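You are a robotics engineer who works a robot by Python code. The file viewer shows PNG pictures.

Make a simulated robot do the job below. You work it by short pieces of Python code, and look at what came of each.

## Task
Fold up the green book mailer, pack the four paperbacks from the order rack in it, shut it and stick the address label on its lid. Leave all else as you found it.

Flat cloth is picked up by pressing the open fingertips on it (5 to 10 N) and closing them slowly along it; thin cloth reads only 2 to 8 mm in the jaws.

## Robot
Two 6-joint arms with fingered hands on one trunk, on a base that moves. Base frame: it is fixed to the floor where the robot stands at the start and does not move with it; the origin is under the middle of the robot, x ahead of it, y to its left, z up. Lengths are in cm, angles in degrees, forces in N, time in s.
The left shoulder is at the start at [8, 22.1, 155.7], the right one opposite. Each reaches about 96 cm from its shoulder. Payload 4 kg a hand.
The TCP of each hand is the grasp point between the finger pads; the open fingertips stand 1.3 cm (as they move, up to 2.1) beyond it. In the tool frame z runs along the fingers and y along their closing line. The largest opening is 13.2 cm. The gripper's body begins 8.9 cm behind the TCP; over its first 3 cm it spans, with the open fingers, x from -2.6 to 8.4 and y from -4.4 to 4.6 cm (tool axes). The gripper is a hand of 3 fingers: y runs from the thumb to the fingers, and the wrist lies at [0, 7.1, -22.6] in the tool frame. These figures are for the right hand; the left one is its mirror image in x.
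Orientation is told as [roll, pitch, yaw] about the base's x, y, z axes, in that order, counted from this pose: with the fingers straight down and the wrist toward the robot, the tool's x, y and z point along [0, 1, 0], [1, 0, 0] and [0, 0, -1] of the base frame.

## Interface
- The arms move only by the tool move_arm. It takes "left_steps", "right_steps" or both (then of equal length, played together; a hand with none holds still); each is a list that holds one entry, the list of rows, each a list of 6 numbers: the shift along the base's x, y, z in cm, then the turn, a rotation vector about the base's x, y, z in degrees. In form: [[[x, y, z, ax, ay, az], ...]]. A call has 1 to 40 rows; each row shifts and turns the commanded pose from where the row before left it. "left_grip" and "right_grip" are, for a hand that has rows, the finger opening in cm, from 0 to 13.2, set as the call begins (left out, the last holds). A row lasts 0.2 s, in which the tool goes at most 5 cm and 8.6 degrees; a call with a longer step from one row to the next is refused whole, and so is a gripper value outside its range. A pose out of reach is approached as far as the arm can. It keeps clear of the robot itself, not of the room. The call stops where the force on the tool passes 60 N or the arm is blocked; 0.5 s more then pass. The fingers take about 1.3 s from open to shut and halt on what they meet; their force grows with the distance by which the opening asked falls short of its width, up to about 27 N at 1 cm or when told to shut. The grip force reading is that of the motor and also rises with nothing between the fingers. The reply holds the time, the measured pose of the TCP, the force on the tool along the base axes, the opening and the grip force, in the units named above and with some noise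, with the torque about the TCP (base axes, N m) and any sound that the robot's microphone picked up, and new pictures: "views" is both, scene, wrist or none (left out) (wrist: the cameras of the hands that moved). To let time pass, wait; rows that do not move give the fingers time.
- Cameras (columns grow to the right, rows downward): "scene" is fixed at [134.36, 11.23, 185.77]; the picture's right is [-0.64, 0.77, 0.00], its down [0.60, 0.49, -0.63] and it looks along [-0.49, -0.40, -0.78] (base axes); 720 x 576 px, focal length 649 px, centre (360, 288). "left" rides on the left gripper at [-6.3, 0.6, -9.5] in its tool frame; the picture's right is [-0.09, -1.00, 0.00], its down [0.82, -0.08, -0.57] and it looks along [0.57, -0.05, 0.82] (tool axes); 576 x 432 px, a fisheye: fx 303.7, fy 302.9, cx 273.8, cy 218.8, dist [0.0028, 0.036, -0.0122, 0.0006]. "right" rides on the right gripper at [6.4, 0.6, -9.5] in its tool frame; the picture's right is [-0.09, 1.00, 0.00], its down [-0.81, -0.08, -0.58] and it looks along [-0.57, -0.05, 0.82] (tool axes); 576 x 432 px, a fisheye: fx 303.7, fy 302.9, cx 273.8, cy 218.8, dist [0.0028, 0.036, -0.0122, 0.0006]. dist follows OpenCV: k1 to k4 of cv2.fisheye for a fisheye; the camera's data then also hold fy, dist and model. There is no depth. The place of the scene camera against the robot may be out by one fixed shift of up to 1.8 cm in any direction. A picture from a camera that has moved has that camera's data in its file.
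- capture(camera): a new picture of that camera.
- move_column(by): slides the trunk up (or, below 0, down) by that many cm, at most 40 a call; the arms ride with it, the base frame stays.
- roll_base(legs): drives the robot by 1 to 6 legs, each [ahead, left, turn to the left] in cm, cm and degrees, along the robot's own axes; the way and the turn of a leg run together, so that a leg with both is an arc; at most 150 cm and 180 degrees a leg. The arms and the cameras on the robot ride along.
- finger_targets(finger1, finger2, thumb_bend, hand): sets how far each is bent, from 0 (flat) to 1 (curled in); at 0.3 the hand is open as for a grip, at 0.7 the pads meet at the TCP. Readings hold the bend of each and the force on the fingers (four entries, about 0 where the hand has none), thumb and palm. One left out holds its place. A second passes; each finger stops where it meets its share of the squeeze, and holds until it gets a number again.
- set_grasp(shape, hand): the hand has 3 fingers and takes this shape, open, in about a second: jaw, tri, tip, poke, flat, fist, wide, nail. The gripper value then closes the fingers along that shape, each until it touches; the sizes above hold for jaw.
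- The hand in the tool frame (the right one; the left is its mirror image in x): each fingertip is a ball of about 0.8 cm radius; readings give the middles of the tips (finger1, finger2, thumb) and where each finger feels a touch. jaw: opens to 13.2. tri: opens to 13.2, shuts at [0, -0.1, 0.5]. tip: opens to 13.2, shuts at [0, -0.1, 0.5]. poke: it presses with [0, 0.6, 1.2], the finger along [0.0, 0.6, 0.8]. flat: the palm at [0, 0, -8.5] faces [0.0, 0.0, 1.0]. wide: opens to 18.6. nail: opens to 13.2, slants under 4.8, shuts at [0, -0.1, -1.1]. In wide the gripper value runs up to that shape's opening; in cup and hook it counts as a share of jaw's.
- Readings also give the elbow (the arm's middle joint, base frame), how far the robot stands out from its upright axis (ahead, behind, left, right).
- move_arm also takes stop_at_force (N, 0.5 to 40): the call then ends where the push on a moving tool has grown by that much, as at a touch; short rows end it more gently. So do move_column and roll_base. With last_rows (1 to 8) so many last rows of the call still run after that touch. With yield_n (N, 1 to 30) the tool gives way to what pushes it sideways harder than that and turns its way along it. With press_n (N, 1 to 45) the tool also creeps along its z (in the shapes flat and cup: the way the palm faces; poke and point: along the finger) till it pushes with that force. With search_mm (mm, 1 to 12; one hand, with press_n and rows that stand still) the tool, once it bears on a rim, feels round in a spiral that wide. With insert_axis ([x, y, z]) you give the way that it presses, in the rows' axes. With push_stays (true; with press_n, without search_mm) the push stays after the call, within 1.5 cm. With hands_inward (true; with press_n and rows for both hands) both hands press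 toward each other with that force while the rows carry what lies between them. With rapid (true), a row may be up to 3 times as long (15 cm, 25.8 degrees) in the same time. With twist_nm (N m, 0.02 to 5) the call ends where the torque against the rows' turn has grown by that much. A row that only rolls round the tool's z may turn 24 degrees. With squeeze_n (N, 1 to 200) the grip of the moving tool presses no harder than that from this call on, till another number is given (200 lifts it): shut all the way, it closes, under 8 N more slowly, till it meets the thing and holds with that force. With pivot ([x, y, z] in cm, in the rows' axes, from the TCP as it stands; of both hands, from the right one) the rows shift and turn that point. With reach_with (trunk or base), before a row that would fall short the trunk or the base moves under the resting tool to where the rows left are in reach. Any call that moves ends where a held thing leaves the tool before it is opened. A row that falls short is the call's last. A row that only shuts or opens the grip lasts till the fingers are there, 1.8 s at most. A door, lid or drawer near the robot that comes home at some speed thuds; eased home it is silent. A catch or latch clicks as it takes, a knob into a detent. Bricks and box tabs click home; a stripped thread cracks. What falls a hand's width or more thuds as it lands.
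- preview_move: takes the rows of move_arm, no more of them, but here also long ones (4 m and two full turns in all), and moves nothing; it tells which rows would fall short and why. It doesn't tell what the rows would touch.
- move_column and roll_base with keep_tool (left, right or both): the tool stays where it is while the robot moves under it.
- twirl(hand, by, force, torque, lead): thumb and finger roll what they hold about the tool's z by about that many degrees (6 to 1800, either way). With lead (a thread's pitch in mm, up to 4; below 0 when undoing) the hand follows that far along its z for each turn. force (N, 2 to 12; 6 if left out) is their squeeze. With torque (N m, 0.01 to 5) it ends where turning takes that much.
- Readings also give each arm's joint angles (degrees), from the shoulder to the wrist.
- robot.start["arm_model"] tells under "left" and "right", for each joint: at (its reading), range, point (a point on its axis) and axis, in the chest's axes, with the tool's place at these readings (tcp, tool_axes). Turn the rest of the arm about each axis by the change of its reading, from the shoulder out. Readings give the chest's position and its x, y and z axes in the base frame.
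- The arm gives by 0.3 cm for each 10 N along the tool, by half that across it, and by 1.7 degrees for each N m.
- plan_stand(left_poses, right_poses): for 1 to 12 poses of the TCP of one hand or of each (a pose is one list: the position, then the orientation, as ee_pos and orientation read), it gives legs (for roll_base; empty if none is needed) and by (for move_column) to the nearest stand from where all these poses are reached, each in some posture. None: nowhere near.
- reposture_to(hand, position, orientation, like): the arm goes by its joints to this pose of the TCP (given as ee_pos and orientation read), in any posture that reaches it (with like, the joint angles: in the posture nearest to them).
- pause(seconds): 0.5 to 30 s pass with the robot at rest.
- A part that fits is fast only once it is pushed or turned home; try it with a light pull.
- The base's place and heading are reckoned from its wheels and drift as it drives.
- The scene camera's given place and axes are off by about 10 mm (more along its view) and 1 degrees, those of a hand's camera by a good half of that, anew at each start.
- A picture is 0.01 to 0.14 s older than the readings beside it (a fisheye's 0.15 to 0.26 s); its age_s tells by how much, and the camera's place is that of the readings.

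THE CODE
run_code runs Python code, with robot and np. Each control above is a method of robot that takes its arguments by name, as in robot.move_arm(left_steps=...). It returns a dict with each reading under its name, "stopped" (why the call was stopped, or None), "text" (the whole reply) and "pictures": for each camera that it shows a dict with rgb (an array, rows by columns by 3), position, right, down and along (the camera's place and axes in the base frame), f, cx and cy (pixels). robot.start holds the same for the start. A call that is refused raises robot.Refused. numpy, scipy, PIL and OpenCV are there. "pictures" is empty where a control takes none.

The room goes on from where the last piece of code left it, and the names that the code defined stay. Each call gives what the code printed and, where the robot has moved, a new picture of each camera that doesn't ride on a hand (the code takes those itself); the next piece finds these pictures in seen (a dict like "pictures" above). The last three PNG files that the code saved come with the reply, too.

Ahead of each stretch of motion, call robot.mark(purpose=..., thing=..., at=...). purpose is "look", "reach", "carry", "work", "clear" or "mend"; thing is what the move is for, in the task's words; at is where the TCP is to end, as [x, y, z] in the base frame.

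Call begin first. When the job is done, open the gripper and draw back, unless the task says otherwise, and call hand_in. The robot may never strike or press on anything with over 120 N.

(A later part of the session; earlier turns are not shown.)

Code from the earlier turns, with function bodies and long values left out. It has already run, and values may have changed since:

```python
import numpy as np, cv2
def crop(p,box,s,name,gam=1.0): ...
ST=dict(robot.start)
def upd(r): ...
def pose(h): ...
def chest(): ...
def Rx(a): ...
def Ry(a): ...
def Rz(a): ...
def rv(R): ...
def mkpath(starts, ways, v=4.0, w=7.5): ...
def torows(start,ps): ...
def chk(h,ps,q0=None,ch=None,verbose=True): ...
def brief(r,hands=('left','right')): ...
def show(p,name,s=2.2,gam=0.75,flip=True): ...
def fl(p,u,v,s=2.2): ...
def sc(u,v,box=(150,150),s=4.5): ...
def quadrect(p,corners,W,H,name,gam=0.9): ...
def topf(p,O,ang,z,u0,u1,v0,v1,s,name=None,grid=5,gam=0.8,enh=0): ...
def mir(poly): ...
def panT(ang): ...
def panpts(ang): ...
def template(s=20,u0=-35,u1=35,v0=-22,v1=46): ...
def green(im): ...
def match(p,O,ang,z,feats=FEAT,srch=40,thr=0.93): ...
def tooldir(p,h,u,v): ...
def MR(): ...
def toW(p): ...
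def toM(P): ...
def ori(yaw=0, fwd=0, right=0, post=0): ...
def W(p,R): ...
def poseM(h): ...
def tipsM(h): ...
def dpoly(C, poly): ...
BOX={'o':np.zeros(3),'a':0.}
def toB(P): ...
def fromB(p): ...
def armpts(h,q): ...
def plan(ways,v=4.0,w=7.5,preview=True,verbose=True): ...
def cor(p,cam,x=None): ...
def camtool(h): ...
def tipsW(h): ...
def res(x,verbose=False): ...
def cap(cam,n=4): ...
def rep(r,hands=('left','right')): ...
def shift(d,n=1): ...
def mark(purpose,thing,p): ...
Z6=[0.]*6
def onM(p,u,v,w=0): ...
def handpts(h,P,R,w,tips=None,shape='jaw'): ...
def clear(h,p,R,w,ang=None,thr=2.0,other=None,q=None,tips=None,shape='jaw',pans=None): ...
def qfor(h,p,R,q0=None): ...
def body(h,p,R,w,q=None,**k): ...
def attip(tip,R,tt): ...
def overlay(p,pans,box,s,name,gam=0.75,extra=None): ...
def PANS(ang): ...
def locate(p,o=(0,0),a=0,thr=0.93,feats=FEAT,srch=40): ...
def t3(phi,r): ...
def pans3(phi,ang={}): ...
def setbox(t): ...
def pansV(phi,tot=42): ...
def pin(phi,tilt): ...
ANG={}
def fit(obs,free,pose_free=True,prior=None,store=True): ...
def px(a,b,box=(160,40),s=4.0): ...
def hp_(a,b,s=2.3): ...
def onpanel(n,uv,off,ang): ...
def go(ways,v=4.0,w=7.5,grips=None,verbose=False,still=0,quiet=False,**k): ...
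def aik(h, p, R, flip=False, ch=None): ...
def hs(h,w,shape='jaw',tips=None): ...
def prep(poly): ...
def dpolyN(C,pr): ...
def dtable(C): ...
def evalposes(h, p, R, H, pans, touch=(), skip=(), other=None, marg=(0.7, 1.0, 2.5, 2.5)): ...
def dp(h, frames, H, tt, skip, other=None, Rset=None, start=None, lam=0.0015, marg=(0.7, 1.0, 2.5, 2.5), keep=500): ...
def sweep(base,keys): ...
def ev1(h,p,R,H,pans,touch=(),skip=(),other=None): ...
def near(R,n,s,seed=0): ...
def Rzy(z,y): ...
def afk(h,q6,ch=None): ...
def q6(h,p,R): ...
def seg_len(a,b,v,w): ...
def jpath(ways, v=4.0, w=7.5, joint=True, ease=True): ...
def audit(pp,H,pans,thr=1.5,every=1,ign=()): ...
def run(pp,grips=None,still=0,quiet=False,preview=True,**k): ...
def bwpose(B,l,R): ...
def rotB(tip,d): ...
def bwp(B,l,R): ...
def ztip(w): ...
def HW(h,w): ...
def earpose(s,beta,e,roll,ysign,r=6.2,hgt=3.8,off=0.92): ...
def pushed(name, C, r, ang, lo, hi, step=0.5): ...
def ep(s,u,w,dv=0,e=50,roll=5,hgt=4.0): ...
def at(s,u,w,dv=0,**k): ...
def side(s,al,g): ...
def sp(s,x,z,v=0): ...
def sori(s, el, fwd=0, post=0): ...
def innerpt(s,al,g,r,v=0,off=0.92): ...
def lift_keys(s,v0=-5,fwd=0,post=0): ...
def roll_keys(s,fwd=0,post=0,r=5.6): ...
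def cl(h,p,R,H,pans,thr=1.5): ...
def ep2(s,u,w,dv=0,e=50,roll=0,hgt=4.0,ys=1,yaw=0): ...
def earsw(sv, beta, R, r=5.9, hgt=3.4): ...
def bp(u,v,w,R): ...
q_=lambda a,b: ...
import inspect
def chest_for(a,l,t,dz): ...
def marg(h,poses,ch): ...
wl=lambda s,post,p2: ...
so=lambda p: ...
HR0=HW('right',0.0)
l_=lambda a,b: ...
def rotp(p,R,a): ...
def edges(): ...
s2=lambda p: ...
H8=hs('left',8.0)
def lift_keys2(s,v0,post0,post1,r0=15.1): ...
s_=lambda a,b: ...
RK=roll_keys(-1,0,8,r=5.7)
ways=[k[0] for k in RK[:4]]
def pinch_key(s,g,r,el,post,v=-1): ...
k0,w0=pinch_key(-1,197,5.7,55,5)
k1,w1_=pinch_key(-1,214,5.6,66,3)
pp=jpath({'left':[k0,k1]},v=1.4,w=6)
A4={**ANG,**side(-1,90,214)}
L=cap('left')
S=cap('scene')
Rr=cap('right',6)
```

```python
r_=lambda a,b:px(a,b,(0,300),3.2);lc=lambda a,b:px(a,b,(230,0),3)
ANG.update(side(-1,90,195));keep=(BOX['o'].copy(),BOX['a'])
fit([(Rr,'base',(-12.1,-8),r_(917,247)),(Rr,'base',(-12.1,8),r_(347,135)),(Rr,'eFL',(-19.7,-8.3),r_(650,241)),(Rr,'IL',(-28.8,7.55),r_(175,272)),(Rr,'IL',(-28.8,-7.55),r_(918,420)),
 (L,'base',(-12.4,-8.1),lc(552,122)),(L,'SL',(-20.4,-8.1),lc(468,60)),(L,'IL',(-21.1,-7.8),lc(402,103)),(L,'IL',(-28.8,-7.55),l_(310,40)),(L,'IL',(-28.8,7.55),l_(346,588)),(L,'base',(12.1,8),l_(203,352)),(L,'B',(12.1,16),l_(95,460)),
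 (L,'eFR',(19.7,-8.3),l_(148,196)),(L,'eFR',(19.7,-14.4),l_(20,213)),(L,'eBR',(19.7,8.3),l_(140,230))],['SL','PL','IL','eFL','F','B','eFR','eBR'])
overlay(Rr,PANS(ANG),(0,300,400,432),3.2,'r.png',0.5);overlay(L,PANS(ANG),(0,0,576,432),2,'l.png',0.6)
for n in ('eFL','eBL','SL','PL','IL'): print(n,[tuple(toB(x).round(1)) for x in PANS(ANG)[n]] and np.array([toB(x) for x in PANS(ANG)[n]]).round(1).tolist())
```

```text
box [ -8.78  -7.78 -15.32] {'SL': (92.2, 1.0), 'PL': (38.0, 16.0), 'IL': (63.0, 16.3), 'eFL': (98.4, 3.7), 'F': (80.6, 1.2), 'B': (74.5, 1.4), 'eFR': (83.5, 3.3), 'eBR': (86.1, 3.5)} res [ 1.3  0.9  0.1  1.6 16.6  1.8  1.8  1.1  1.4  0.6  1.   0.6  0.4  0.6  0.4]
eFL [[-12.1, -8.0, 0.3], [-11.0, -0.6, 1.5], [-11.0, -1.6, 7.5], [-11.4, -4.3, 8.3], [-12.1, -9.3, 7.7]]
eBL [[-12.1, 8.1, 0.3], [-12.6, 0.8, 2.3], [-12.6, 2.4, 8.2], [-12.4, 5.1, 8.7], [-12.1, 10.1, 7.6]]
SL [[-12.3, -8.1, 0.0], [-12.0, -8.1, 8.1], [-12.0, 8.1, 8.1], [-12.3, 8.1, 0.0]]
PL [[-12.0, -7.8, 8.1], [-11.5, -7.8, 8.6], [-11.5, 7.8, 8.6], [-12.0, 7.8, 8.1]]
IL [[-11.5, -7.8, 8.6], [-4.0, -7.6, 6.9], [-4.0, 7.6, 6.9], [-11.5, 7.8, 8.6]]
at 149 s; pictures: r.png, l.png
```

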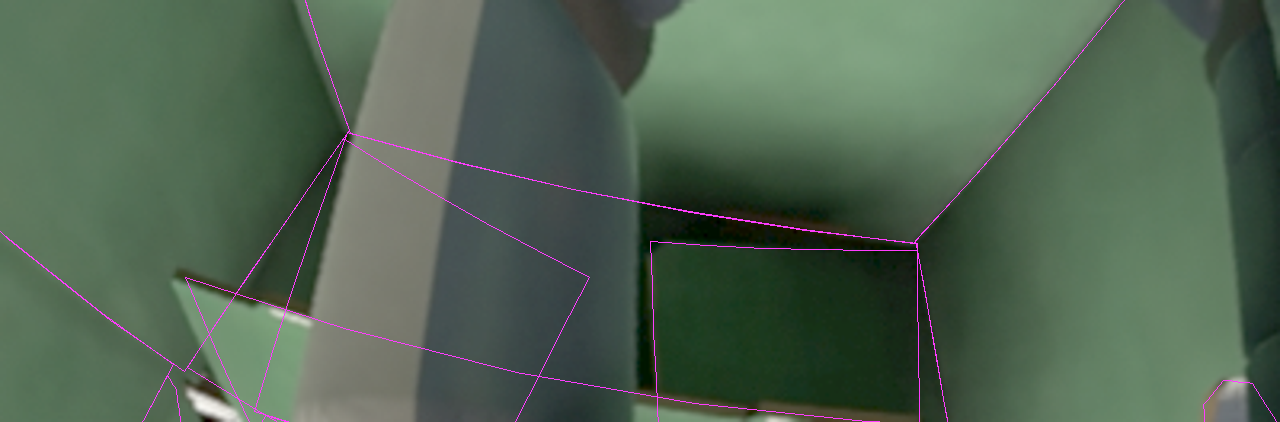

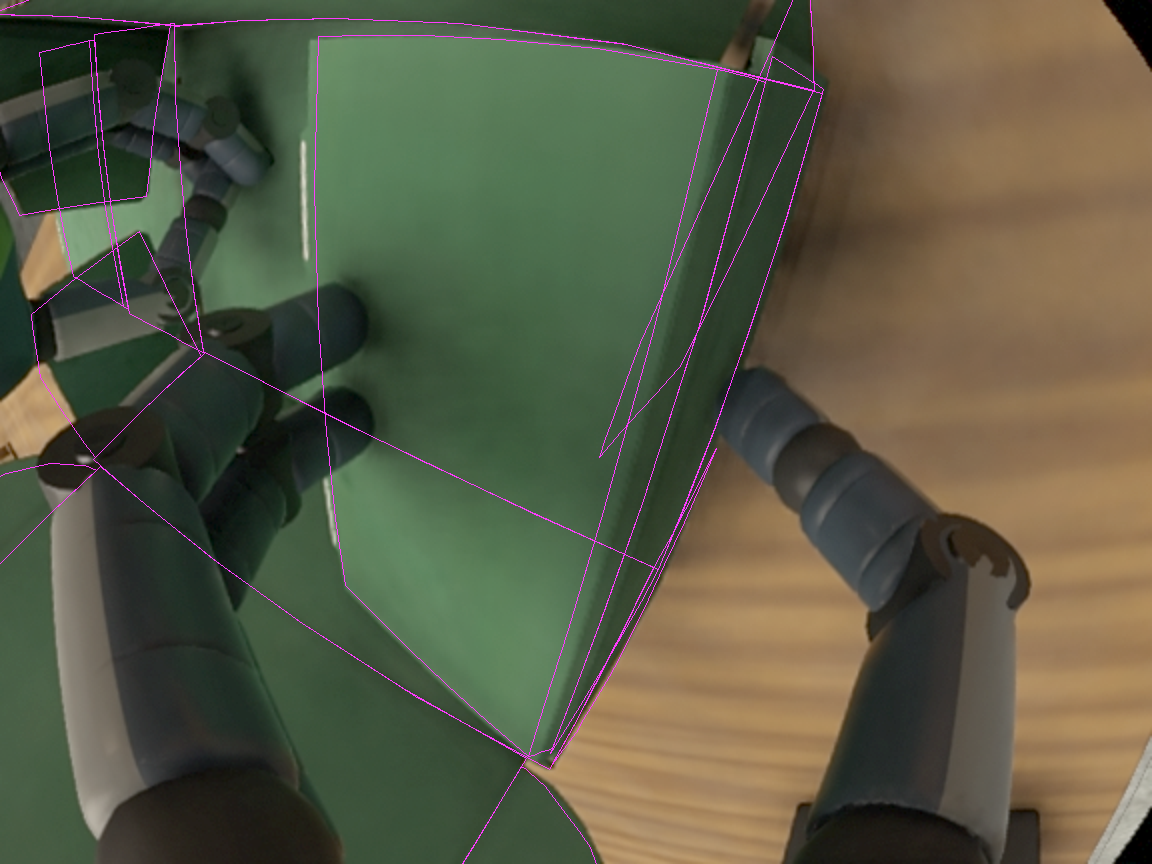

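```python
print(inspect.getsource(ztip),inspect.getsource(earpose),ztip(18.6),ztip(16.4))
BOX['o'][:2]=(-8.8,-7.84);BOX['a']=-15.1;ANG['eBL']=98;ANG['B']=75.5
def spanR(el,post,ys,roll=0):
    z=Rz(BOX['a']+post)@np.array([-np.cos(np.radians(el)),0,-np.sin(np.radians(el))]);y=Rz(BOX['a']+post)@np.array([0,ys,0.])
    return Rzy(z,y)@Rz(roll)
Hw=HW('right',18.6);Hn=HW('right',16.3);AU={**ANG,'B':90,'F':90}
for ys in (-1,1):
  for el in (15,25,35,45):
    for post in (0,-8):
      R=spanR(el,post,ys);p=fromB((10.3,0.15,3.6))-R@np.array([0,0,ztip(18.6)])
      q,ok,d,_=cl('right',p,R,Hw,PANS(ANG),1.2);q2,ok2,d2,_=cl('right',p,R,Hn,PANS(AU),1.2)
      print(ys,el,post,q,ok,d,'|',d2)
```

```text
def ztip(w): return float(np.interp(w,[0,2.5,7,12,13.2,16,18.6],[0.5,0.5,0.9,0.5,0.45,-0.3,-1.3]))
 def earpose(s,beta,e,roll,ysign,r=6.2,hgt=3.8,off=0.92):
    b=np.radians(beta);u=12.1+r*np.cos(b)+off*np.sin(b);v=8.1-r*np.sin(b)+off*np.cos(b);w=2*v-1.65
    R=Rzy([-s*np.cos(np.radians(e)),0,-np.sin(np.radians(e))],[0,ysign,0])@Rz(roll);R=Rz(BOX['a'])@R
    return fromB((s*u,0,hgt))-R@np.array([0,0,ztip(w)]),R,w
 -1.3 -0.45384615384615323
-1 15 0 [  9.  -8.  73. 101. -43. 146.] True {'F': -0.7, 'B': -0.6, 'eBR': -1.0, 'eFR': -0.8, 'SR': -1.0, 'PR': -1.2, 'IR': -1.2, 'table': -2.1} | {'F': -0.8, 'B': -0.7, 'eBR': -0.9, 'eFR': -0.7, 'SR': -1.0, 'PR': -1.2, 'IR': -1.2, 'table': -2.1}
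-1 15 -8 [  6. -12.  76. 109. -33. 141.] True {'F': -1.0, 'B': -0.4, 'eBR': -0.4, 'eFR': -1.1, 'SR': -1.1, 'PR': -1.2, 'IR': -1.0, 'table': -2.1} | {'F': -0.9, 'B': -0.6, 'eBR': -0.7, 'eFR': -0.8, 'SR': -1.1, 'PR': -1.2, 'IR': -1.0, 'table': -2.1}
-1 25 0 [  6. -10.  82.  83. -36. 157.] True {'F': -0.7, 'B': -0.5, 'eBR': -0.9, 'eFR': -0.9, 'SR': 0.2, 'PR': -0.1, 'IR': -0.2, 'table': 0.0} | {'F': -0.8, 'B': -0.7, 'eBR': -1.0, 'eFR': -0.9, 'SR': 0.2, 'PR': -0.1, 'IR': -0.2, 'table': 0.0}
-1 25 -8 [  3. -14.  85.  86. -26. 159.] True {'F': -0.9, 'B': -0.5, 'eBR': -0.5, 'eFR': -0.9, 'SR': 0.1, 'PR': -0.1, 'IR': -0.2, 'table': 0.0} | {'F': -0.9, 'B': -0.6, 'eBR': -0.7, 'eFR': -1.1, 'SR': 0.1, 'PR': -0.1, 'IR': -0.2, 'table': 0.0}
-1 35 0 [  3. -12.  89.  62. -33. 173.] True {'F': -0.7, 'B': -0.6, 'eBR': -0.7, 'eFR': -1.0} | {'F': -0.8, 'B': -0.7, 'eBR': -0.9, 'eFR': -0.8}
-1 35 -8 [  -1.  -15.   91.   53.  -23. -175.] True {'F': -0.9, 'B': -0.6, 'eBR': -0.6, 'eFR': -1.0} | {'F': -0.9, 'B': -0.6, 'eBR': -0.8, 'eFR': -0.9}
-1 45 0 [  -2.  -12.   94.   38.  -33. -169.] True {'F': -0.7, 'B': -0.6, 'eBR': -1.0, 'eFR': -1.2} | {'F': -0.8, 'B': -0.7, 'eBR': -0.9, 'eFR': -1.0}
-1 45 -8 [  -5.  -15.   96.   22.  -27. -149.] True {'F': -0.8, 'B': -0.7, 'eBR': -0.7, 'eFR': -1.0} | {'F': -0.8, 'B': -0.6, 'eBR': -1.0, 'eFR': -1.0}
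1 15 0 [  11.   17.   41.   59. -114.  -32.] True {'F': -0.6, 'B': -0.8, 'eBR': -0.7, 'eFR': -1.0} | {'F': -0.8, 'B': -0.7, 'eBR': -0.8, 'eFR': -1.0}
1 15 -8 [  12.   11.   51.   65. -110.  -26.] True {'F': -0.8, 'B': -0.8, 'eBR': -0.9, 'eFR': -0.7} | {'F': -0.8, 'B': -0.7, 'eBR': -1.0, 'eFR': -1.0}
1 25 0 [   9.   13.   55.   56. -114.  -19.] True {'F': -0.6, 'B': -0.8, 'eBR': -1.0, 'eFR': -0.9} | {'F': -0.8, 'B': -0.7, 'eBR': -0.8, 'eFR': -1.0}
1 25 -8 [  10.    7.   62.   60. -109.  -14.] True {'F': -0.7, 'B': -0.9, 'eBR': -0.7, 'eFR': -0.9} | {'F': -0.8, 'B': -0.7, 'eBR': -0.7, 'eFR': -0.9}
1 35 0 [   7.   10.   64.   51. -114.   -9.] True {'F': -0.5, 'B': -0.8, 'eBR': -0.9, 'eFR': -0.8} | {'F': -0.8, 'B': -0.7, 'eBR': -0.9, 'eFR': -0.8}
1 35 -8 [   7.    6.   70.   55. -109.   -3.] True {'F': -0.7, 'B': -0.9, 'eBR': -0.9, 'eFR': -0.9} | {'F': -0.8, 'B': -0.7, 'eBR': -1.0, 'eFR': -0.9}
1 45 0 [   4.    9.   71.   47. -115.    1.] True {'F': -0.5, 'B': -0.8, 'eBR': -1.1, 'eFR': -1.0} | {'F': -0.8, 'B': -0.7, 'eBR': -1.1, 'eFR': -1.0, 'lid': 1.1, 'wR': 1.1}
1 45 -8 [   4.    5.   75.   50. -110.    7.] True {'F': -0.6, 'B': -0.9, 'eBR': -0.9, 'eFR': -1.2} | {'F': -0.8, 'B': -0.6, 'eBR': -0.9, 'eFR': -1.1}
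at 149 s; pictures: none, as the robot has not moved
```

```python
for el in (15,22,30):
  for post in (0,-3):
    for roll in (-6,0,6):
      R=spanR(el,post,1,roll);p=fromB((12.1,0.25,3.8))-R@np.array([0,0,ztip(18.6)])
      q,ok,d,_=cl('right',p,R,Hw,PANS(ANG),1.2);print(el,post,roll,q,ok,d,'tips',[toB(p+R@np.array(t)).round(1).tolist() for t in ((1.2,10.1,-1.3),(0,-10.2,-1.4))])
print(ST['right_joint angles'],ST['chest position'])
```

```text
15 0 -6 [  13.   16.   46.   55. -115.  -36.] True {'F': 0.4, 'B': -0.5, 'eBR': -0.6, 'eFR': 0.4, 'lid': 0.9} tips [[11.5, 10.2, 6.0], [12.5, -9.9, 2.8]]
15 0 0 [  13.   17.   42.   57. -116.  -32.] True {'F': 0.1, 'B': -0.3, 'eBR': -0.3, 'eFR': 0.1} tips [[11.8, 10.4, 5.0], [12.2, -10.0, 3.8]]
15 0 6 [  14.   18.   39.   60. -117.  -28.] True {'F': -0.2, 'B': 0.0, 'eBR': 0.0, 'eFR': -0.2, 'table': 1.0} tips [[12.1, 10.4, 3.9], [11.9, -9.9, 4.9]]
15 -3 -6 [  14.   13.   49.   57. -113.  -34.] True {'F': -0.0, 'B': -0.3, 'eBR': -0.3, 'eFR': -0.0, 'lid': 1.0} tips [[12.0, 10.2, 6.0], [11.9, -9.9, 2.8]]
15 -3 0 [  14.   14.   46.   60. -115.  -30.] True {'F': -0.3, 'B': 0.1, 'eBR': 0.1, 'eFR': -0.3} tips [[12.3, 10.4, 5.0], [11.7, -9.9, 3.8]]
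15 -3 6 [  14.   15.   43.   62. -116.  -26.] True {'F': -0.6, 'B': 0.4, 'eBR': 0.4, 'eFR': -0.6, 'table': 1.0} tips [[12.6, 10.4, 3.9], [11.4, -9.9, 4.9]]
22 0 -6 [  12.   13.   55.   53. -115.  -28.] True {'F': 0.4, 'B': -0.7, 'eBR': -0.9, 'eFR': 0.4, 'lid': 1.0} tips [[11.3, 10.2, 5.9], [12.6, -9.9, 2.8]]
22 0 0 [  12.   13.   52.   55. -116.  -24.] True {'F': 0.1, 'B': -0.5, 'eBR': -0.5, 'eFR': 0.1} tips [[11.7, 10.4, 4.9], [12.2, -10.0, 3.8]]
22 0 6 [  13.   14.   50.   59. -117.  -19.] True {'F': -0.4, 'B': -0.1, 'eBR': -0.1, 'eFR': -0.4, 'table': 1.0} tips [[12.0, 10.4, 3.9], [11.8, -9.9, 4.8]]
22 -3 -6 [  12.   11.   58.   54. -114.  -26.] True {'F': 0.0, 'B': -0.3, 'eBR': -0.4, 'eFR': 0.0, 'lid': 1.0} tips [[11.8, 10.2, 5.9], [12.1, -9.9, 2.8]]
22 -3 0 [  13.   11.   55.   57. -115.  -21.] True {'F': -0.3, 'B': -0.0, 'eBR': -0.0, 'eFR': -0.3} tips [[12.2, 10.4, 4.9], [11.7, -9.9, 3.8]]
22 -3 6 [  13.   12.   53.   61. -115.  -17.] True {'F': -0.7, 'B': 0.4, 'eBR': 0.4, 'eFR': -0.7, 'table': 1.0} tips [[12.6, 10.4, 3.9], [11.3, -9.9, 4.8]]
30 0 -6 [  10.   10.   63.   49. -116.  -20.] True {'F': 0.5, 'B': -0.7, 'eBR': -0.6, 'eFR': 0.5, 'lid': 0.9} tips [[11.0, 10.2, 5.7], [12.7, -9.9, 2.9]]
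30 0 0 [  10.   11.   61.   52. -116.  -15.] True {'F': -0.0, 'B': -0.7, 'eBR': -0.7, 'eFR': -0.0} tips [[11.5, 10.4, 4.8], [12.2, -10.0, 3.8]]
30 0 6 [  11.   11.   59.   56. -117.  -10.] True {'F': -0.5, 'B': -0.1, 'eBR': -0.1, 'eFR': -0.5} tips [[12.0, 10.4, 3.9], [11.7, -9.9, 4.8]]
30 -3 -6 [  10.    9.   65.   51. -114.  -17.] True {'F': 0.1, 'B': -0.6, 'eBR': -0.8, 'eFR': 0.1, 'lid': 1.1} tips [[11.5, 10.2, 5.7], [12.2, -9.9, 2.9]]
30 -3 0 [  11.    9.   63.   54. -115.  -13.] True {'F': -0.4, 'B': -0.2, 'eBR': -0.2, 'eFR': -0.4} tips [[12.0, 10.4, 4.8], [11.7, -9.9, 3.8]]
30 -3 6 [  11.    9.   62.   58. -115.   -8.] True {'F': -0.8, 'B': 0.3, 'eBR': 0.3, 'eFR': -0.7} tips [[12.6, 10.4, 3.9], [11.1, -9.9, 4.8]]
[-26.1, -5.8, 0.0, 96.3, -13.4, -50.4, -152.6] [29.85, -101.33, 150.78]
at 149 s; pictures: none, as the robot has not moved
```

```python
mark('mend','green book mailer, left roll-over',poseM('left')[0])
r=upd(robot.move_arm(left_steps=[shift((-0.1,0,0.65))]));rep(r,('left',))
mark('reach','green book mailer, front and back walls',poseM('right')[0]+[0,0,5])
r=upd(robot.move_column(by=5,keep_tool='left'));rep(r)
print(ST['right_joint angles'],ST['left_joint angles'],ST['chest position'],toB(poseM('right')[0]))
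L=cap('left');overlay(L,PANS(ANG),(0,0,576,432),2,'l.png',0.6)
Rs=spanR(22,-1.5,1,0)
def spanp(u,v=0.25,h=3.8,R=None):
    R=Rs if R is None else R;return (fromB((u,v,h))-R@np.array([0,0,-1.3]),R)
print(cl('right',*spanp(12.1),Hw,PANS(ANG),1.2)[:3])
```

```text
t 150.2 stopped: None
  left M [-18.55  -6.5    6.25] F [-3.88  2.42 22.6 ] w 6.67 gf 5.1 ff [10.5, 11.5, 0.1, 0.0, 1.1, 0.0] tips [[-14.63, -8.55, 7.89], [-14.1, -6.24, 7.9], [-21.81, -5.78, 4.12]]
  > left_touch: [[-1.15, 4.59, 1.17], [1.23, 4.65, 1.19], [0.05, -3.2, 0.71]]
t 151.5 stopped: None
  left M [-18.69  -6.57   6.38] F [-3.36 -2.34 25.  ] w 6.68 gf 5.0 ff [10.4, 12.5, 0.0, 0.0, 0.7, 0.0] tips [[-14.78, -8.64, 8.01], [-14.15, -6.32, 8.06], [-22.04, -5.86, 4.42]]
  right M [ -2.57 -11.82   5.26] F [0.25 0.17 0.1 ] w 0.01 gf 26.8 ff [0.0, 0.0, 0.0, 0.1, 0.0, 0.0] tips [[-1.42, -11.48, 4.97], [-3.73, -12.08, 5.14], [-2.49, -11.99, 5.23]]
  > left_touch: [[-1.13, 4.55, 1.14], [1.18, 4.57, 1.25], [-0.01, -3.18, 0.71]]
[-26.0, -5.9, 0.0, 95.5, -13.1, -50.0, -152.7] [-9.2, 9.8, 0.0, 80.9, -14.0, -89.7, -92.9] [30.14, -101.33, 155.42] [ 7.06 -2.22  5.23]
(array([  12.,   20.,   33.,   52., -107.,  -34.]), True, {'F': -0.2, 'B': -0.3, 'eBR': -0.3, 'eFR': -0.2})
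at 152 s; pictures: scene, l.png
```

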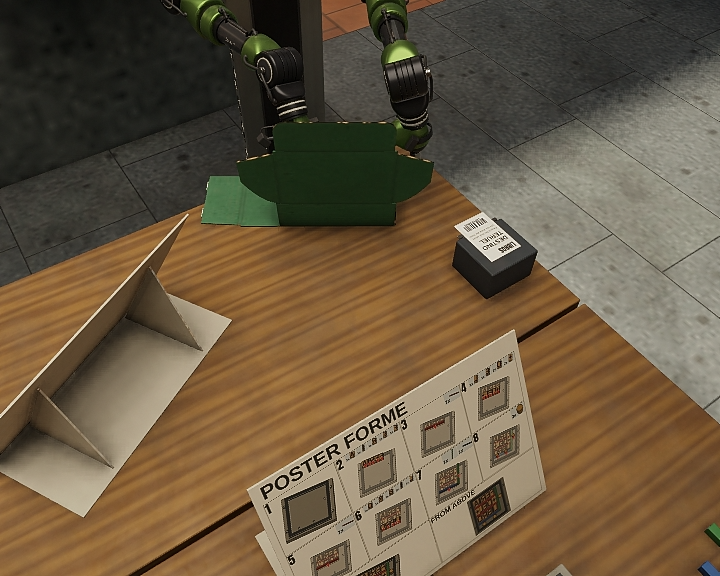

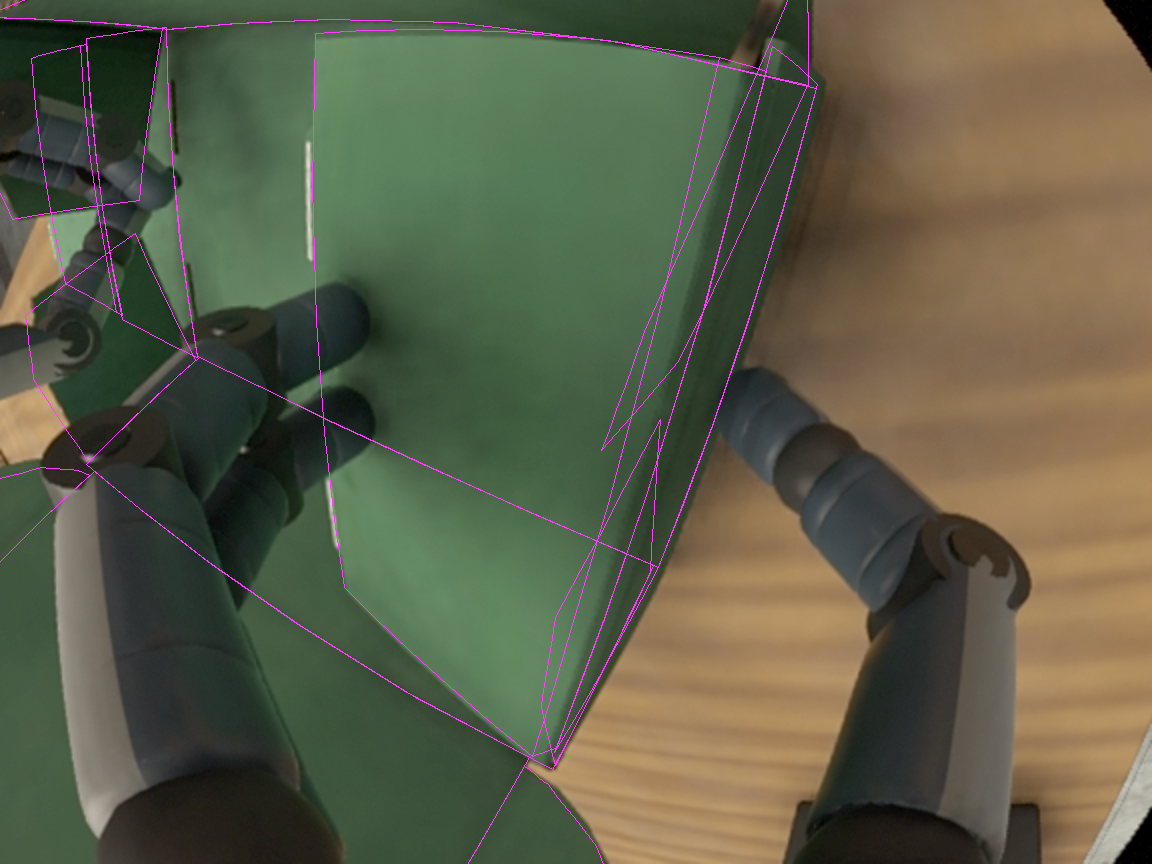

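```python
p0,R0_=poseM('right');q0=q6('right',p0,R0_);pe,Re=spanp(15.0,h=4.2);qe=q6('right',pe,Re);print(q0.round(),qe.round(),toB(pe))
def qmix(f,pB):
    R=afk('right',q0+(qe-q0)*f)[1];return (fromB(pB),R)
wa=[qmix(0.06,(8.2,-2.6,9.8)),qmix(0.25,(13.5,-4.5,12.0))]
wb=[qmix(0.5,(20,-4.5,11.5)),qmix(0.8,(20,-1.2,7.5)),(pe,Re)]
pp=jpath({'right':wa+wb},v=3.5,w=8)
HLn=hs('left',6.7);n=len(pp['right'])
audit(pp,{'left':HLn,'right':lambda t:HW('right',0.0 if t<0.3 else min(18.6,(t-0.3)*n*2.0))},PANS(ANG),thr=1.5)
print(n,[toB(p).round().tolist() for p,R in pp['right']])
```

```text
[ -26.   -5.   95.  -13.  -50. -153.] [  16.   19.   36.   50. -111.  -35.] [13.8   0.28  3.71]
right 27 rows ok True qmin [ -25.   -5.   36.  -11. -116. -152.] qmax [ 22.  19. 104.  50. -55. -35.]
  3  R{'eFR': 1.0}
  4  R{'eFR': 1.2}
  5  R{'eFR': 1.4}
  23  R{'wR': 1.3}
  24  R{'wR': 1.4}
27 [[7.0, -2.0, 7.0], [8.0, -2.0, 10.0], [9.0, -3.0, 10.0], [10.0, -4.0, 10.0], [11.0, -4.0, 11.0], [12.0, -4.0, 11.0], [13.0, -4.0, 12.0], [14.0, -5.0, 12.0], [15.0, -5.0, 12.0], [17.0, -5.0, 12.0], [18.0, -5.0, 12.0], [19.0, -5.0, 12.0], [20.0, -5.0, 12.0], [20.0, -5.0, 12.0], [20.0, -4.0, 11.0], [20.0, -4.0, 11.0], [20.0, -4.0, 11.0], [20.0, -3.0, 10.0], [21.0, -3.0, 10.0], [20.0, -2.0, 9.0], [20.0, -2.0, 8.0], [20.0, -1.0, 7.0], [19.0, -1.0, 6.0], [18.0, -0.0, 6.0], [16.0, 0.0, 5.0], [15.0, 0.0, 4.0], [14.0, 0.0, 4.0]]
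at 152 s; pictures: none, as the robot has not moved
```

```python
def tilt(pr,a): return (pr[0],Rx(a)@pr[1])
wa=[qmix(0.06,(8.2,-2.6,10.3)),qmix(0.25,(13.0,-4.5,12.2))]
wb=[tilt(qmix(0.5,(18.5,-4.5,11.0)),3),tilt(qmix(0.8,(18.5,-1.2,7.0)),7),(pe,Re)]
pp=jpath({'right':wa+wb},v=3.5,w=8);n=len(pp['right']);k=8
audit(pp,{'left':HLn,'right':lambda t:HW('right',0.0 if t*(n-1)<k else min(18.6,(t*(n-1)-k+1)*3.0))},PANS(ANG),thr=1.3)
qq=np.array([q6('right',*x) for x in pp['right']])
if np.abs(qq[:,4]).max()<113.5:
    mark('reach','green book mailer, front and back walls',pe)
    rowsR=torows(pose('right'),[W(*x) for x in pp['right']])
    r=upd(robot.move_arm(right_steps=[rowsR[:k]],left_steps=[shift((0,0,0.45),k)]));rep(r)
    r=run({'right':pp['right'][k:]},{'right':18.6})
    print(ST['right_bend'],ST['right_fingertips'],[toB(t).round(1) for t in tipsM('right')])
    S=cap('scene');Rr=cap('right');L=cap('left')
    overlay(S,PANS(ANG),(150,60,490,260),3.6,'s.png');overlay(Rr,PANS(ANG),(0,0,576,432),2,'r.png',0.6)
```

```text
right 27 rows ok True qmin [ -25.   -5.   36.  -11. -111. -152.] qmax [ 20.  19. 104.  50. -55. -35.]
  15  R{'IR': 1.2}
  16  R{'IR': 0.9}
  17  R{'IR': 0.7}
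  18  R{'IR': 0.5}
  19  R{'IR': 0.5}
  20  R{'PR': 1.2, 'IR': 0.6}
  21  R{'SR': 1.0, 'PR': 0.9, 'IR': 0.9}
  22  R{'SR': 1.1, 'PR': 1.3}
  23  R{'wR': 0.9}
t 154.4 stopped: None
  left M [-18.53  -6.56   6.44] F [-2.29 -1.96 16.3 ] w 6.68 gf 4.7 ff [7.6, 9.9, 0.1, 0.0, 1.5, 0.1] tips [[-14.75, -8.55, 8.03], [-14.14, -6.3, 8.08], [-21.91, -5.83, 4.39]]
  right M [  2.99 -15.49  12.53] F [ 0.01 -0.36 -0.4 ] w 0.01 gf 27.1 ff [0.0, 0.0, 0.0, 0.0, 0.1, 0.1] tips [[3.79, -16.22, 11.95], [2.0, -14.85, 12.74], [2.94, -15.66, 12.6]]
  > left_touch: [[-1.09, 4.35, 1.2], [1.35, 4.52, 1.2], [0.02, -3.32, 0.78]]
t 158.6 stopped: None
  left M [-18.53  -6.56   6.42] F [-2.22 -1.18 17.3 ] w 6.67 gf 4.7 ff [7.3, 9.2, 0.0, 0.0, 1.4, 0.0] tips [[-14.74, -8.55, 8.0], [-14.13, -6.3, 8.05], [-21.92, -5.83, 4.37]]
  right M [  4.65 -11.29   3.62] F [ 0.51 -0.74 -0.5 ] w 18.38 gf 0.1 ff [0.0, 0.0, 0.0, 0.0, 0.1, 0.1] tips [[8.28, -1.73, 5.16], [9.0, -2.06, 2.98], [3.0, -21.33, 4.18]]
  > left_touch: [[-1.05, 4.37, 1.22], [1.3, 4.4, 1.19], [0.05, -3.35, 0.72]]
[0.02, 0.03, 0.24] [[1.2, 10.19, -1.28], [-1.12, 10.09, -1.19], [-0.01, -10.1, -1.38]] [array([14.9, 10.4,  5.1]), array([15.7, 10.2,  2.9]), array([ 14.9, -10. ,   4.2])]
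at 159 s; pictures: scene, s.png, r.png
```

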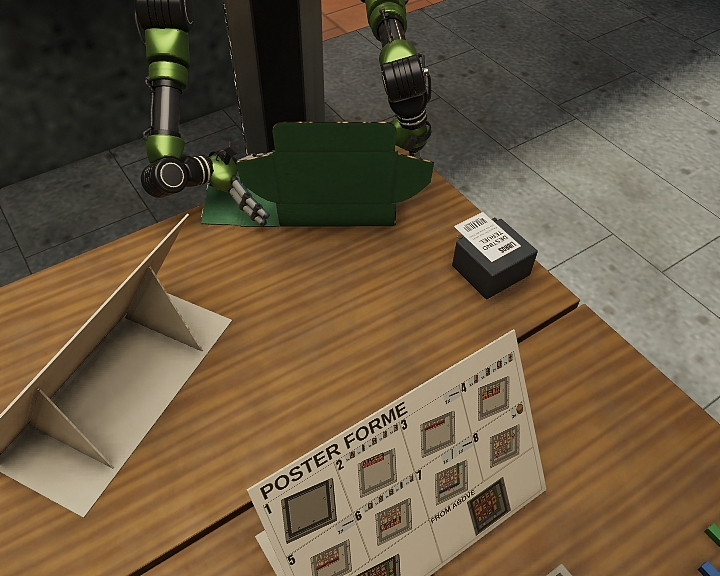

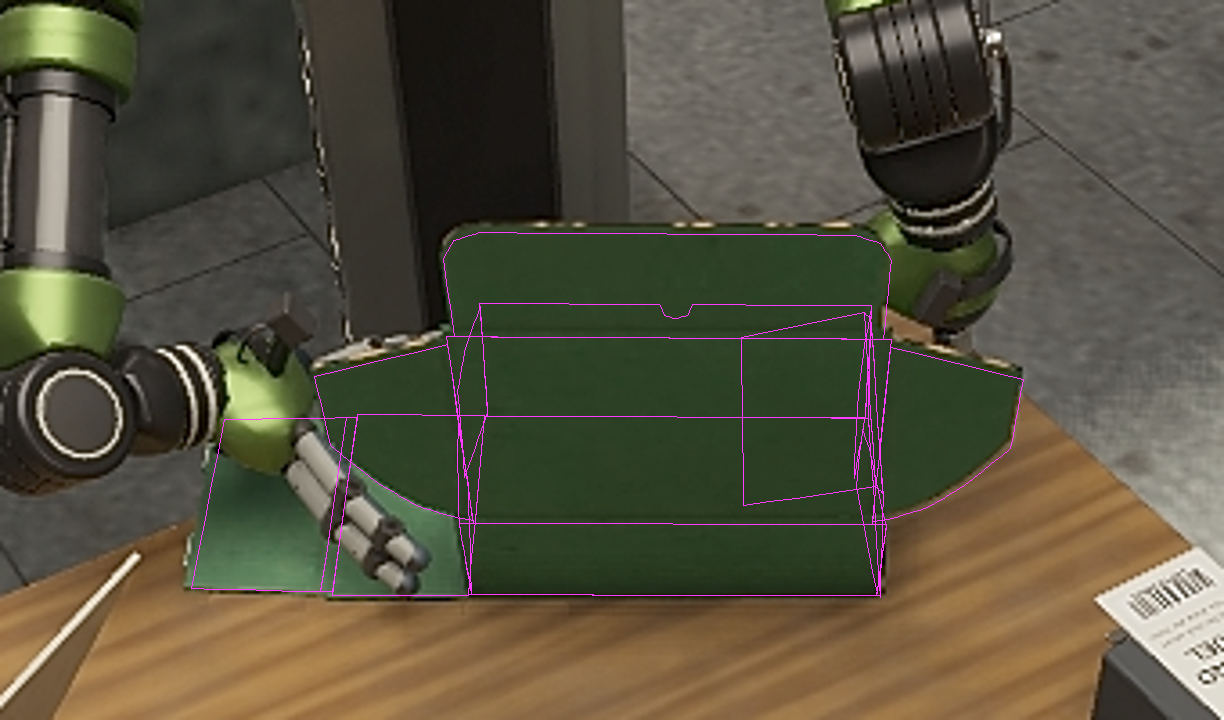

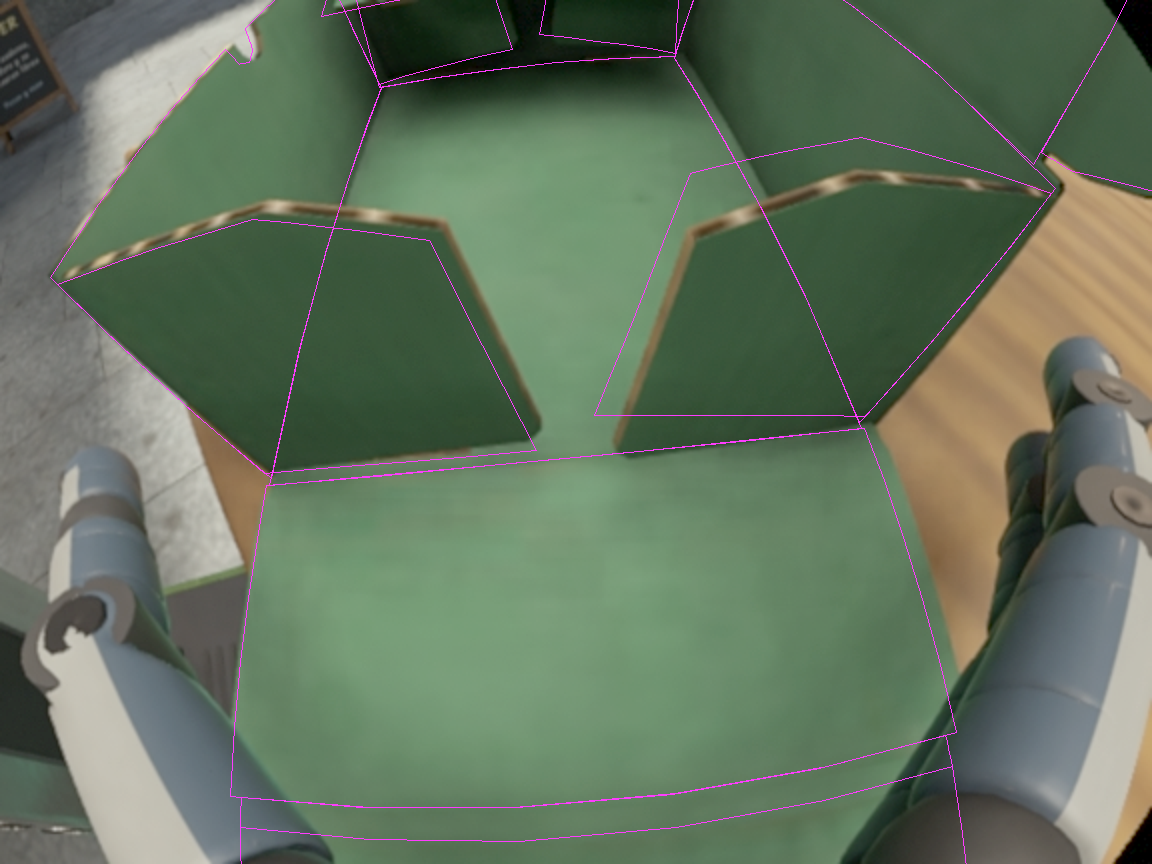

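```python
fit([(Rr,'base',(12.2,-8.1),l_(268,478)),(Rr,'base',(12.2,8.1),l_(876,425)),(Rr,'base',(-12.1,-8),l_(381,88)),(Rr,'base',(-12.1,8),l_(680,55)),(Rr,'F',(12.1,-16.05),l_(52,276)),(Rr,'B',(12.1,16),l_(1060,187)),
 (Rr,'eFR',(19.7,-8.3),l_(541,434)),(Rr,'eFR',(19.7,-14.4),l_(444,224)),(Rr,'eBR',(19.7,8.3),l_(616,452)),(Rr,'eBR',(19.7,14.4),l_(690,232)),(Rr,'eFL',(-19.7,-8.3),l_(516,42)),(Rr,'eBL',(-19.7,8.3),l_(551,36)),(Rr,'SR',(20.4,8.1),l_(965,705))],['F','B','eFR','eBR','eFL','eBL'])
tg=spanp(11.7,v=0.3,h=3.9)
mark('work','green book mailer, front and back walls',tg[0])
r=run(jpath({'right':[tg]},v=1.2,w=6),quiet=True);rep(r)
Rr=cap('right');overlay(Rr,PANS(ANG),(0,0,576,432),2,'r.png',0.6)
```

```text
box [ -8.75  -7.59 -15.13] {'F': (79.6, 0.9), 'B': (78.1, 1.3), 'eFR': (85.7, 1.3), 'eBR': (79.8, 1.4), 'eFL': (93.1, 4.2), 'eBL': (94.2, 5.4)} res [1.6 1.1 1.7 1.1 0.7 1.2 0.9 0.6 1.  1.4 0.6 3.4 4.9]
t 159.7 stopped: None
  left M [-18.5   -6.46   6.46] F [-4.18 -0.48 17.4 ] w 6.62 gf 4.7 ff [7.2, 9.1, 0.0, 0.0, 3.1, 0.0] tips [[-14.83, -8.49, 7.95], [-14.22, -6.13, 8.06], [-22.01, -5.67, 4.38]]
  right M [  1.79 -10.2    3.42] F [ 9.29 -3.88 -3.1 ] w 18.53 gf 0.1 ff [2.9, 0.0, 0.1, 0.0, 6.5, 0.0] tips [[5.32, -0.51, 5.06], [6.03, -0.92, 2.84], [0.27, -20.41, 3.95]]
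  > left_touch: [[-0.99, 4.23, 1.25], [1.3, 4.22, 1.15], [-0.05, -3.35, 0.7]]
  > right_touch: [[1.43, 9.22, -2.06], -, [0.37, -9.17, -1.89]]
at 160 s; pictures: scene, r.png
```

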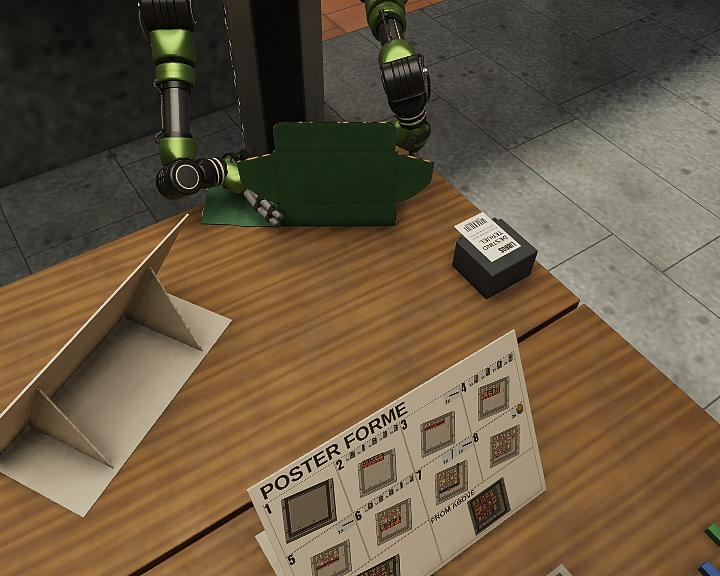

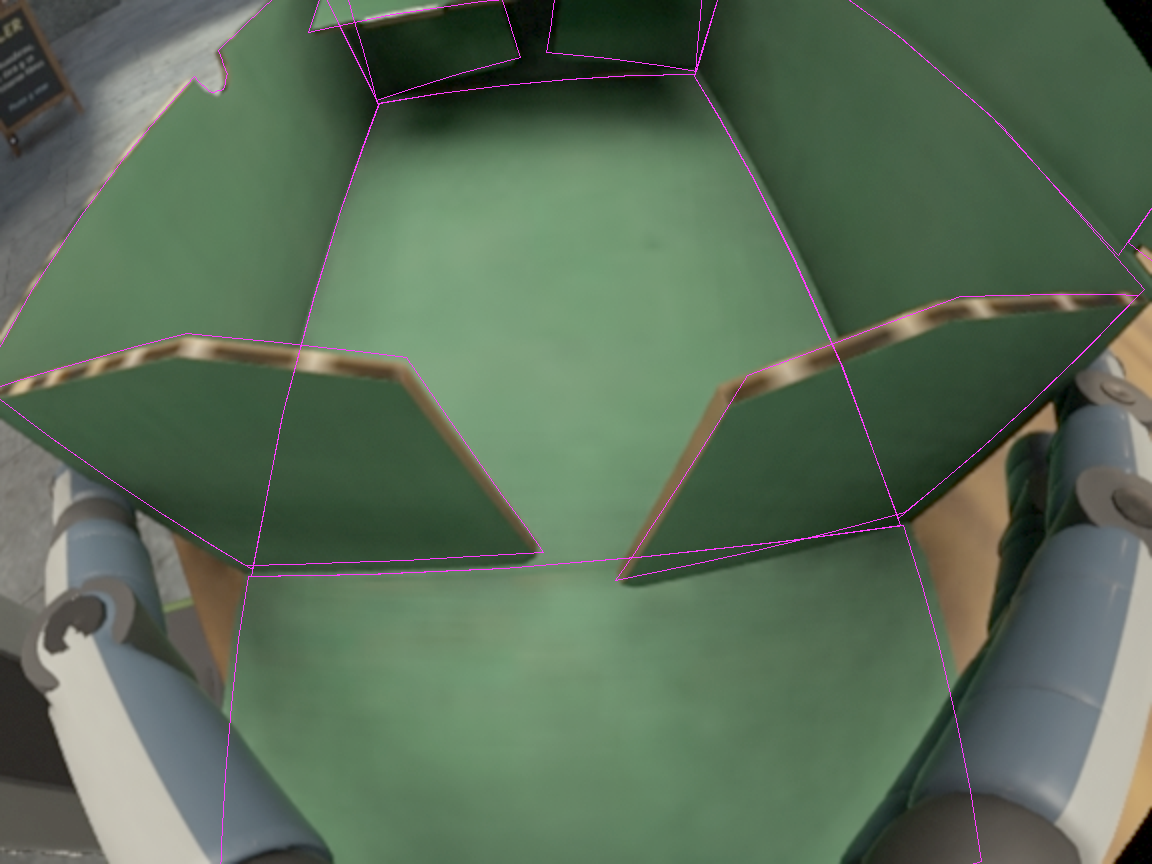

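```python
ub=Rz(BOX['a'])@np.array([1,0,0.])
r=upd(robot.move_arm(left_steps=[shift((0,0,0.9),2)+[Z6]],right_steps=[shift(ub*0.4,2)+[Z6]],right_grip=17.0,squeeze_n=9));rep(r)
Rr=cap('right');L=cap('left');overlay(Rr,PANS({**ANG,'F':88,'B':88}),(0,0,576,432),2,'r.png',0.6);overlay(L,PANS({**ANG,'F':88,'B':88}),(0,0,576,432),2,'l.png',0.6)
```

```text
t 160.8 stopped: None
  left M [-18.62  -6.48   6.65] F [-1.73  1.96  1.8 ] w 6.59 gf 4.7 ff [1.7, 2.4, 0.0, 0.0, 3.7, 0.1] tips [[-15.08, -8.41, 7.84], [-14.47, -6.1, 7.89], [-22.28, -5.71, 4.54]]
  right M [  1.78 -10.04   3.44] F [ 3.25 -1.51  0.  ] w 18.34 gf 5.1 ff [0.7, 0.1, 0.0, 0.0, 3.2, 0.1] tips [[5.27, -0.49, 4.99], [5.48, -1.17, 2.63], [0.18, -20.16, 3.95]]
  > left_touch: [[-1.1, 3.68, 1.12], [1.29, 3.79, 1.11], [0.02, -3.59, 0.68]]
  > right_touch: [[1.38, 9.27, -1.39], -, [0.26, -9.11, -1.67]]
at 161 s; pictures: scene, r.png, l.png
```

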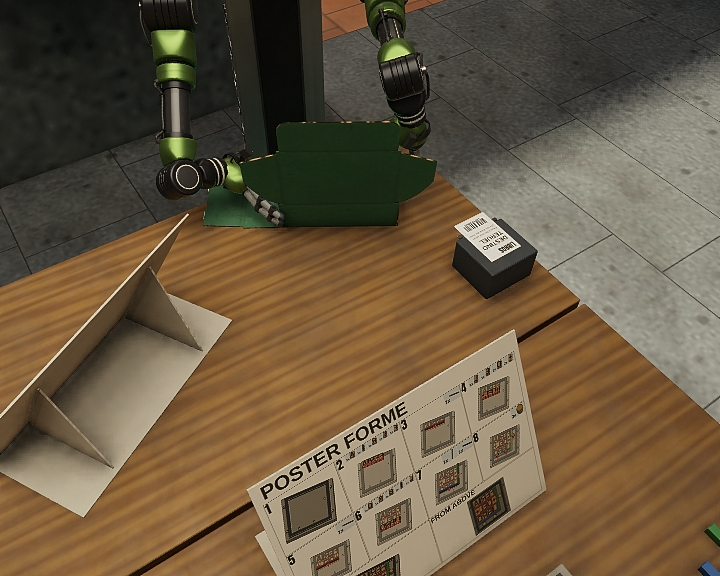

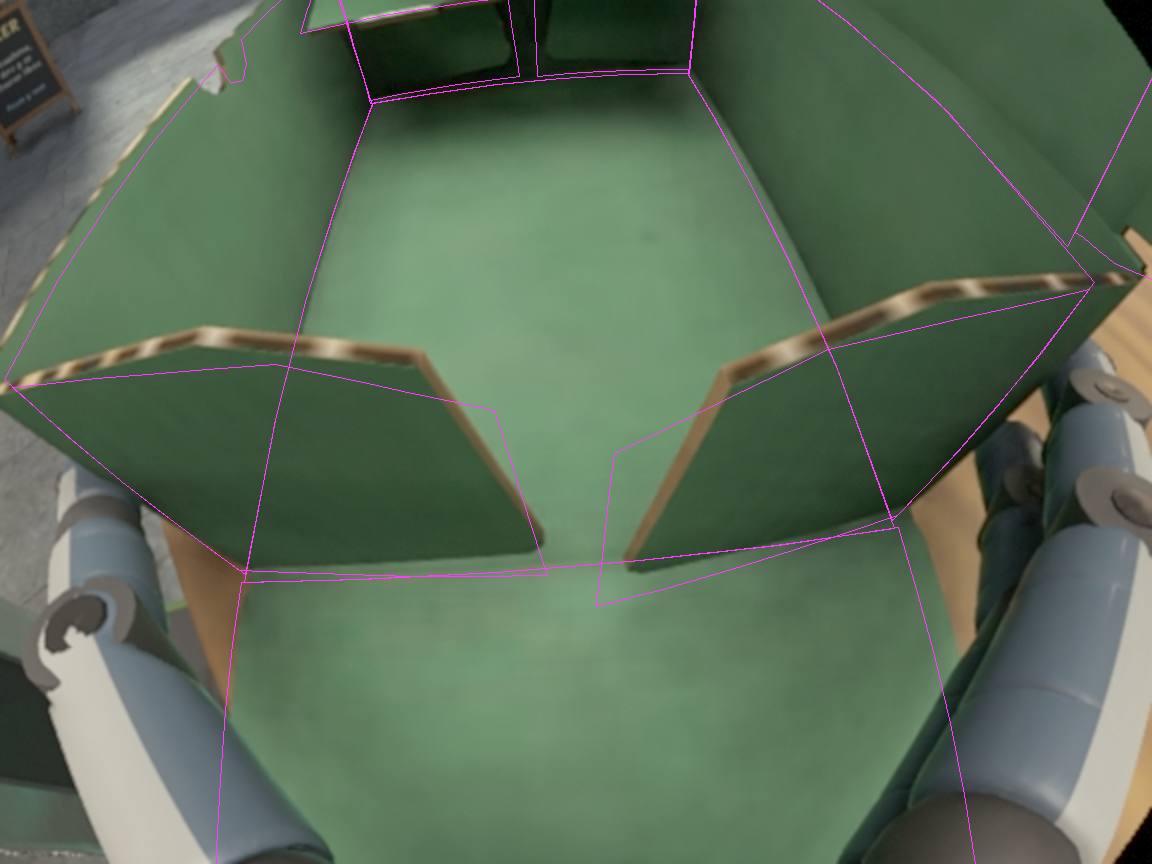

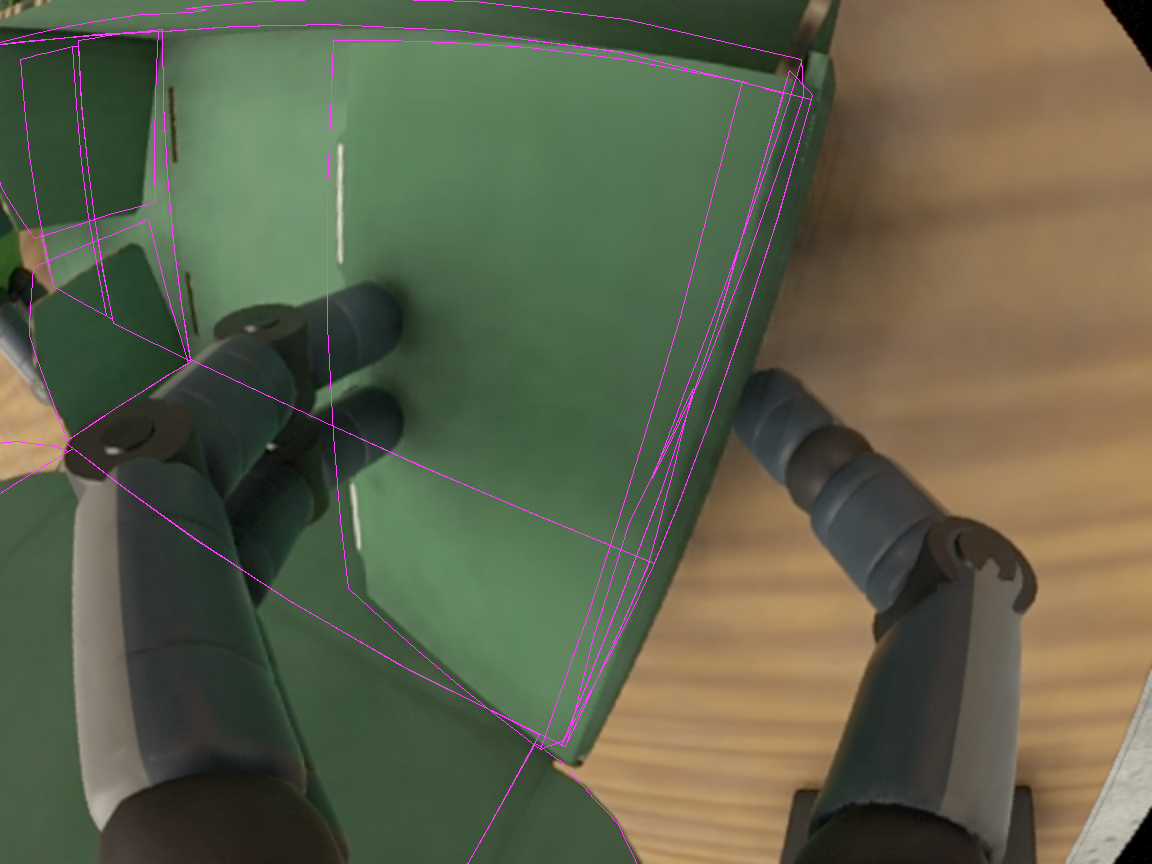

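```python
r=upd(robot.move_arm(left_steps=[shift(ub*0.35+np.array([0,0,0.15]),2)+[Z6]],right_steps=[shift(-ub*0.2,2)+[Z6]],left_grip=6.3,right_grip=16.8,squeeze_n=26));rep(r)
print(ST['right_fingertips'],ST['left_fingertips'])
Rr=cap('right');L=cap('left');overlay(Rr,PANS({**ANG,'F':88,'B':88}),(0,0,576,432),2,'r.png',0.6);overlay(L,PANS({**ANG,'F':88,'B':88}),(0,0,576,432),2,'l.png',0.6)
```

```text
t 161.7 stopped: None
  left M [-18.45  -6.6    6.87] F [-5.8   1.32  0.6 ] w 6.64 gf 5.6 ff [1.1, 1.5, 0.1, 0.1, 6.1, 0.0] tips [[-14.97, -8.45, 7.94], [-14.51, -6.21, 7.9], [-22.31, -5.73, 4.62]]
  right M [  1.74 -10.03   3.41] F [ 5.05 -1.48  0.5 ] w 18.09 gf 5.1 ff [2.3, 0.6, 0.1, 0.1, 3.7, 0.0] tips [[5.11, -0.66, 4.9], [5.39, -1.33, 2.59], [0.15, -20.16, 3.92]]
  > left_touch: [[-1.11, 3.48, 1.12], [1.29, 3.71, 1.05], [0.02, -3.87, 0.75]]
  > right_touch: [[1.39, 9.21, -1.46], [-0.89, 8.83, -0.49], [0.25, -9.04, -1.8]]
[[1.15, 9.94, -1.13], [-1.16, 9.37, -0.69], [-0.02, -10.17, -1.4]] [[-1.1, 3.89, 0.56], [1.19, 3.87, 0.58], [0.06, -4.53, 0.46]]
at 162 s; pictures: scene, r.png, l.png
```

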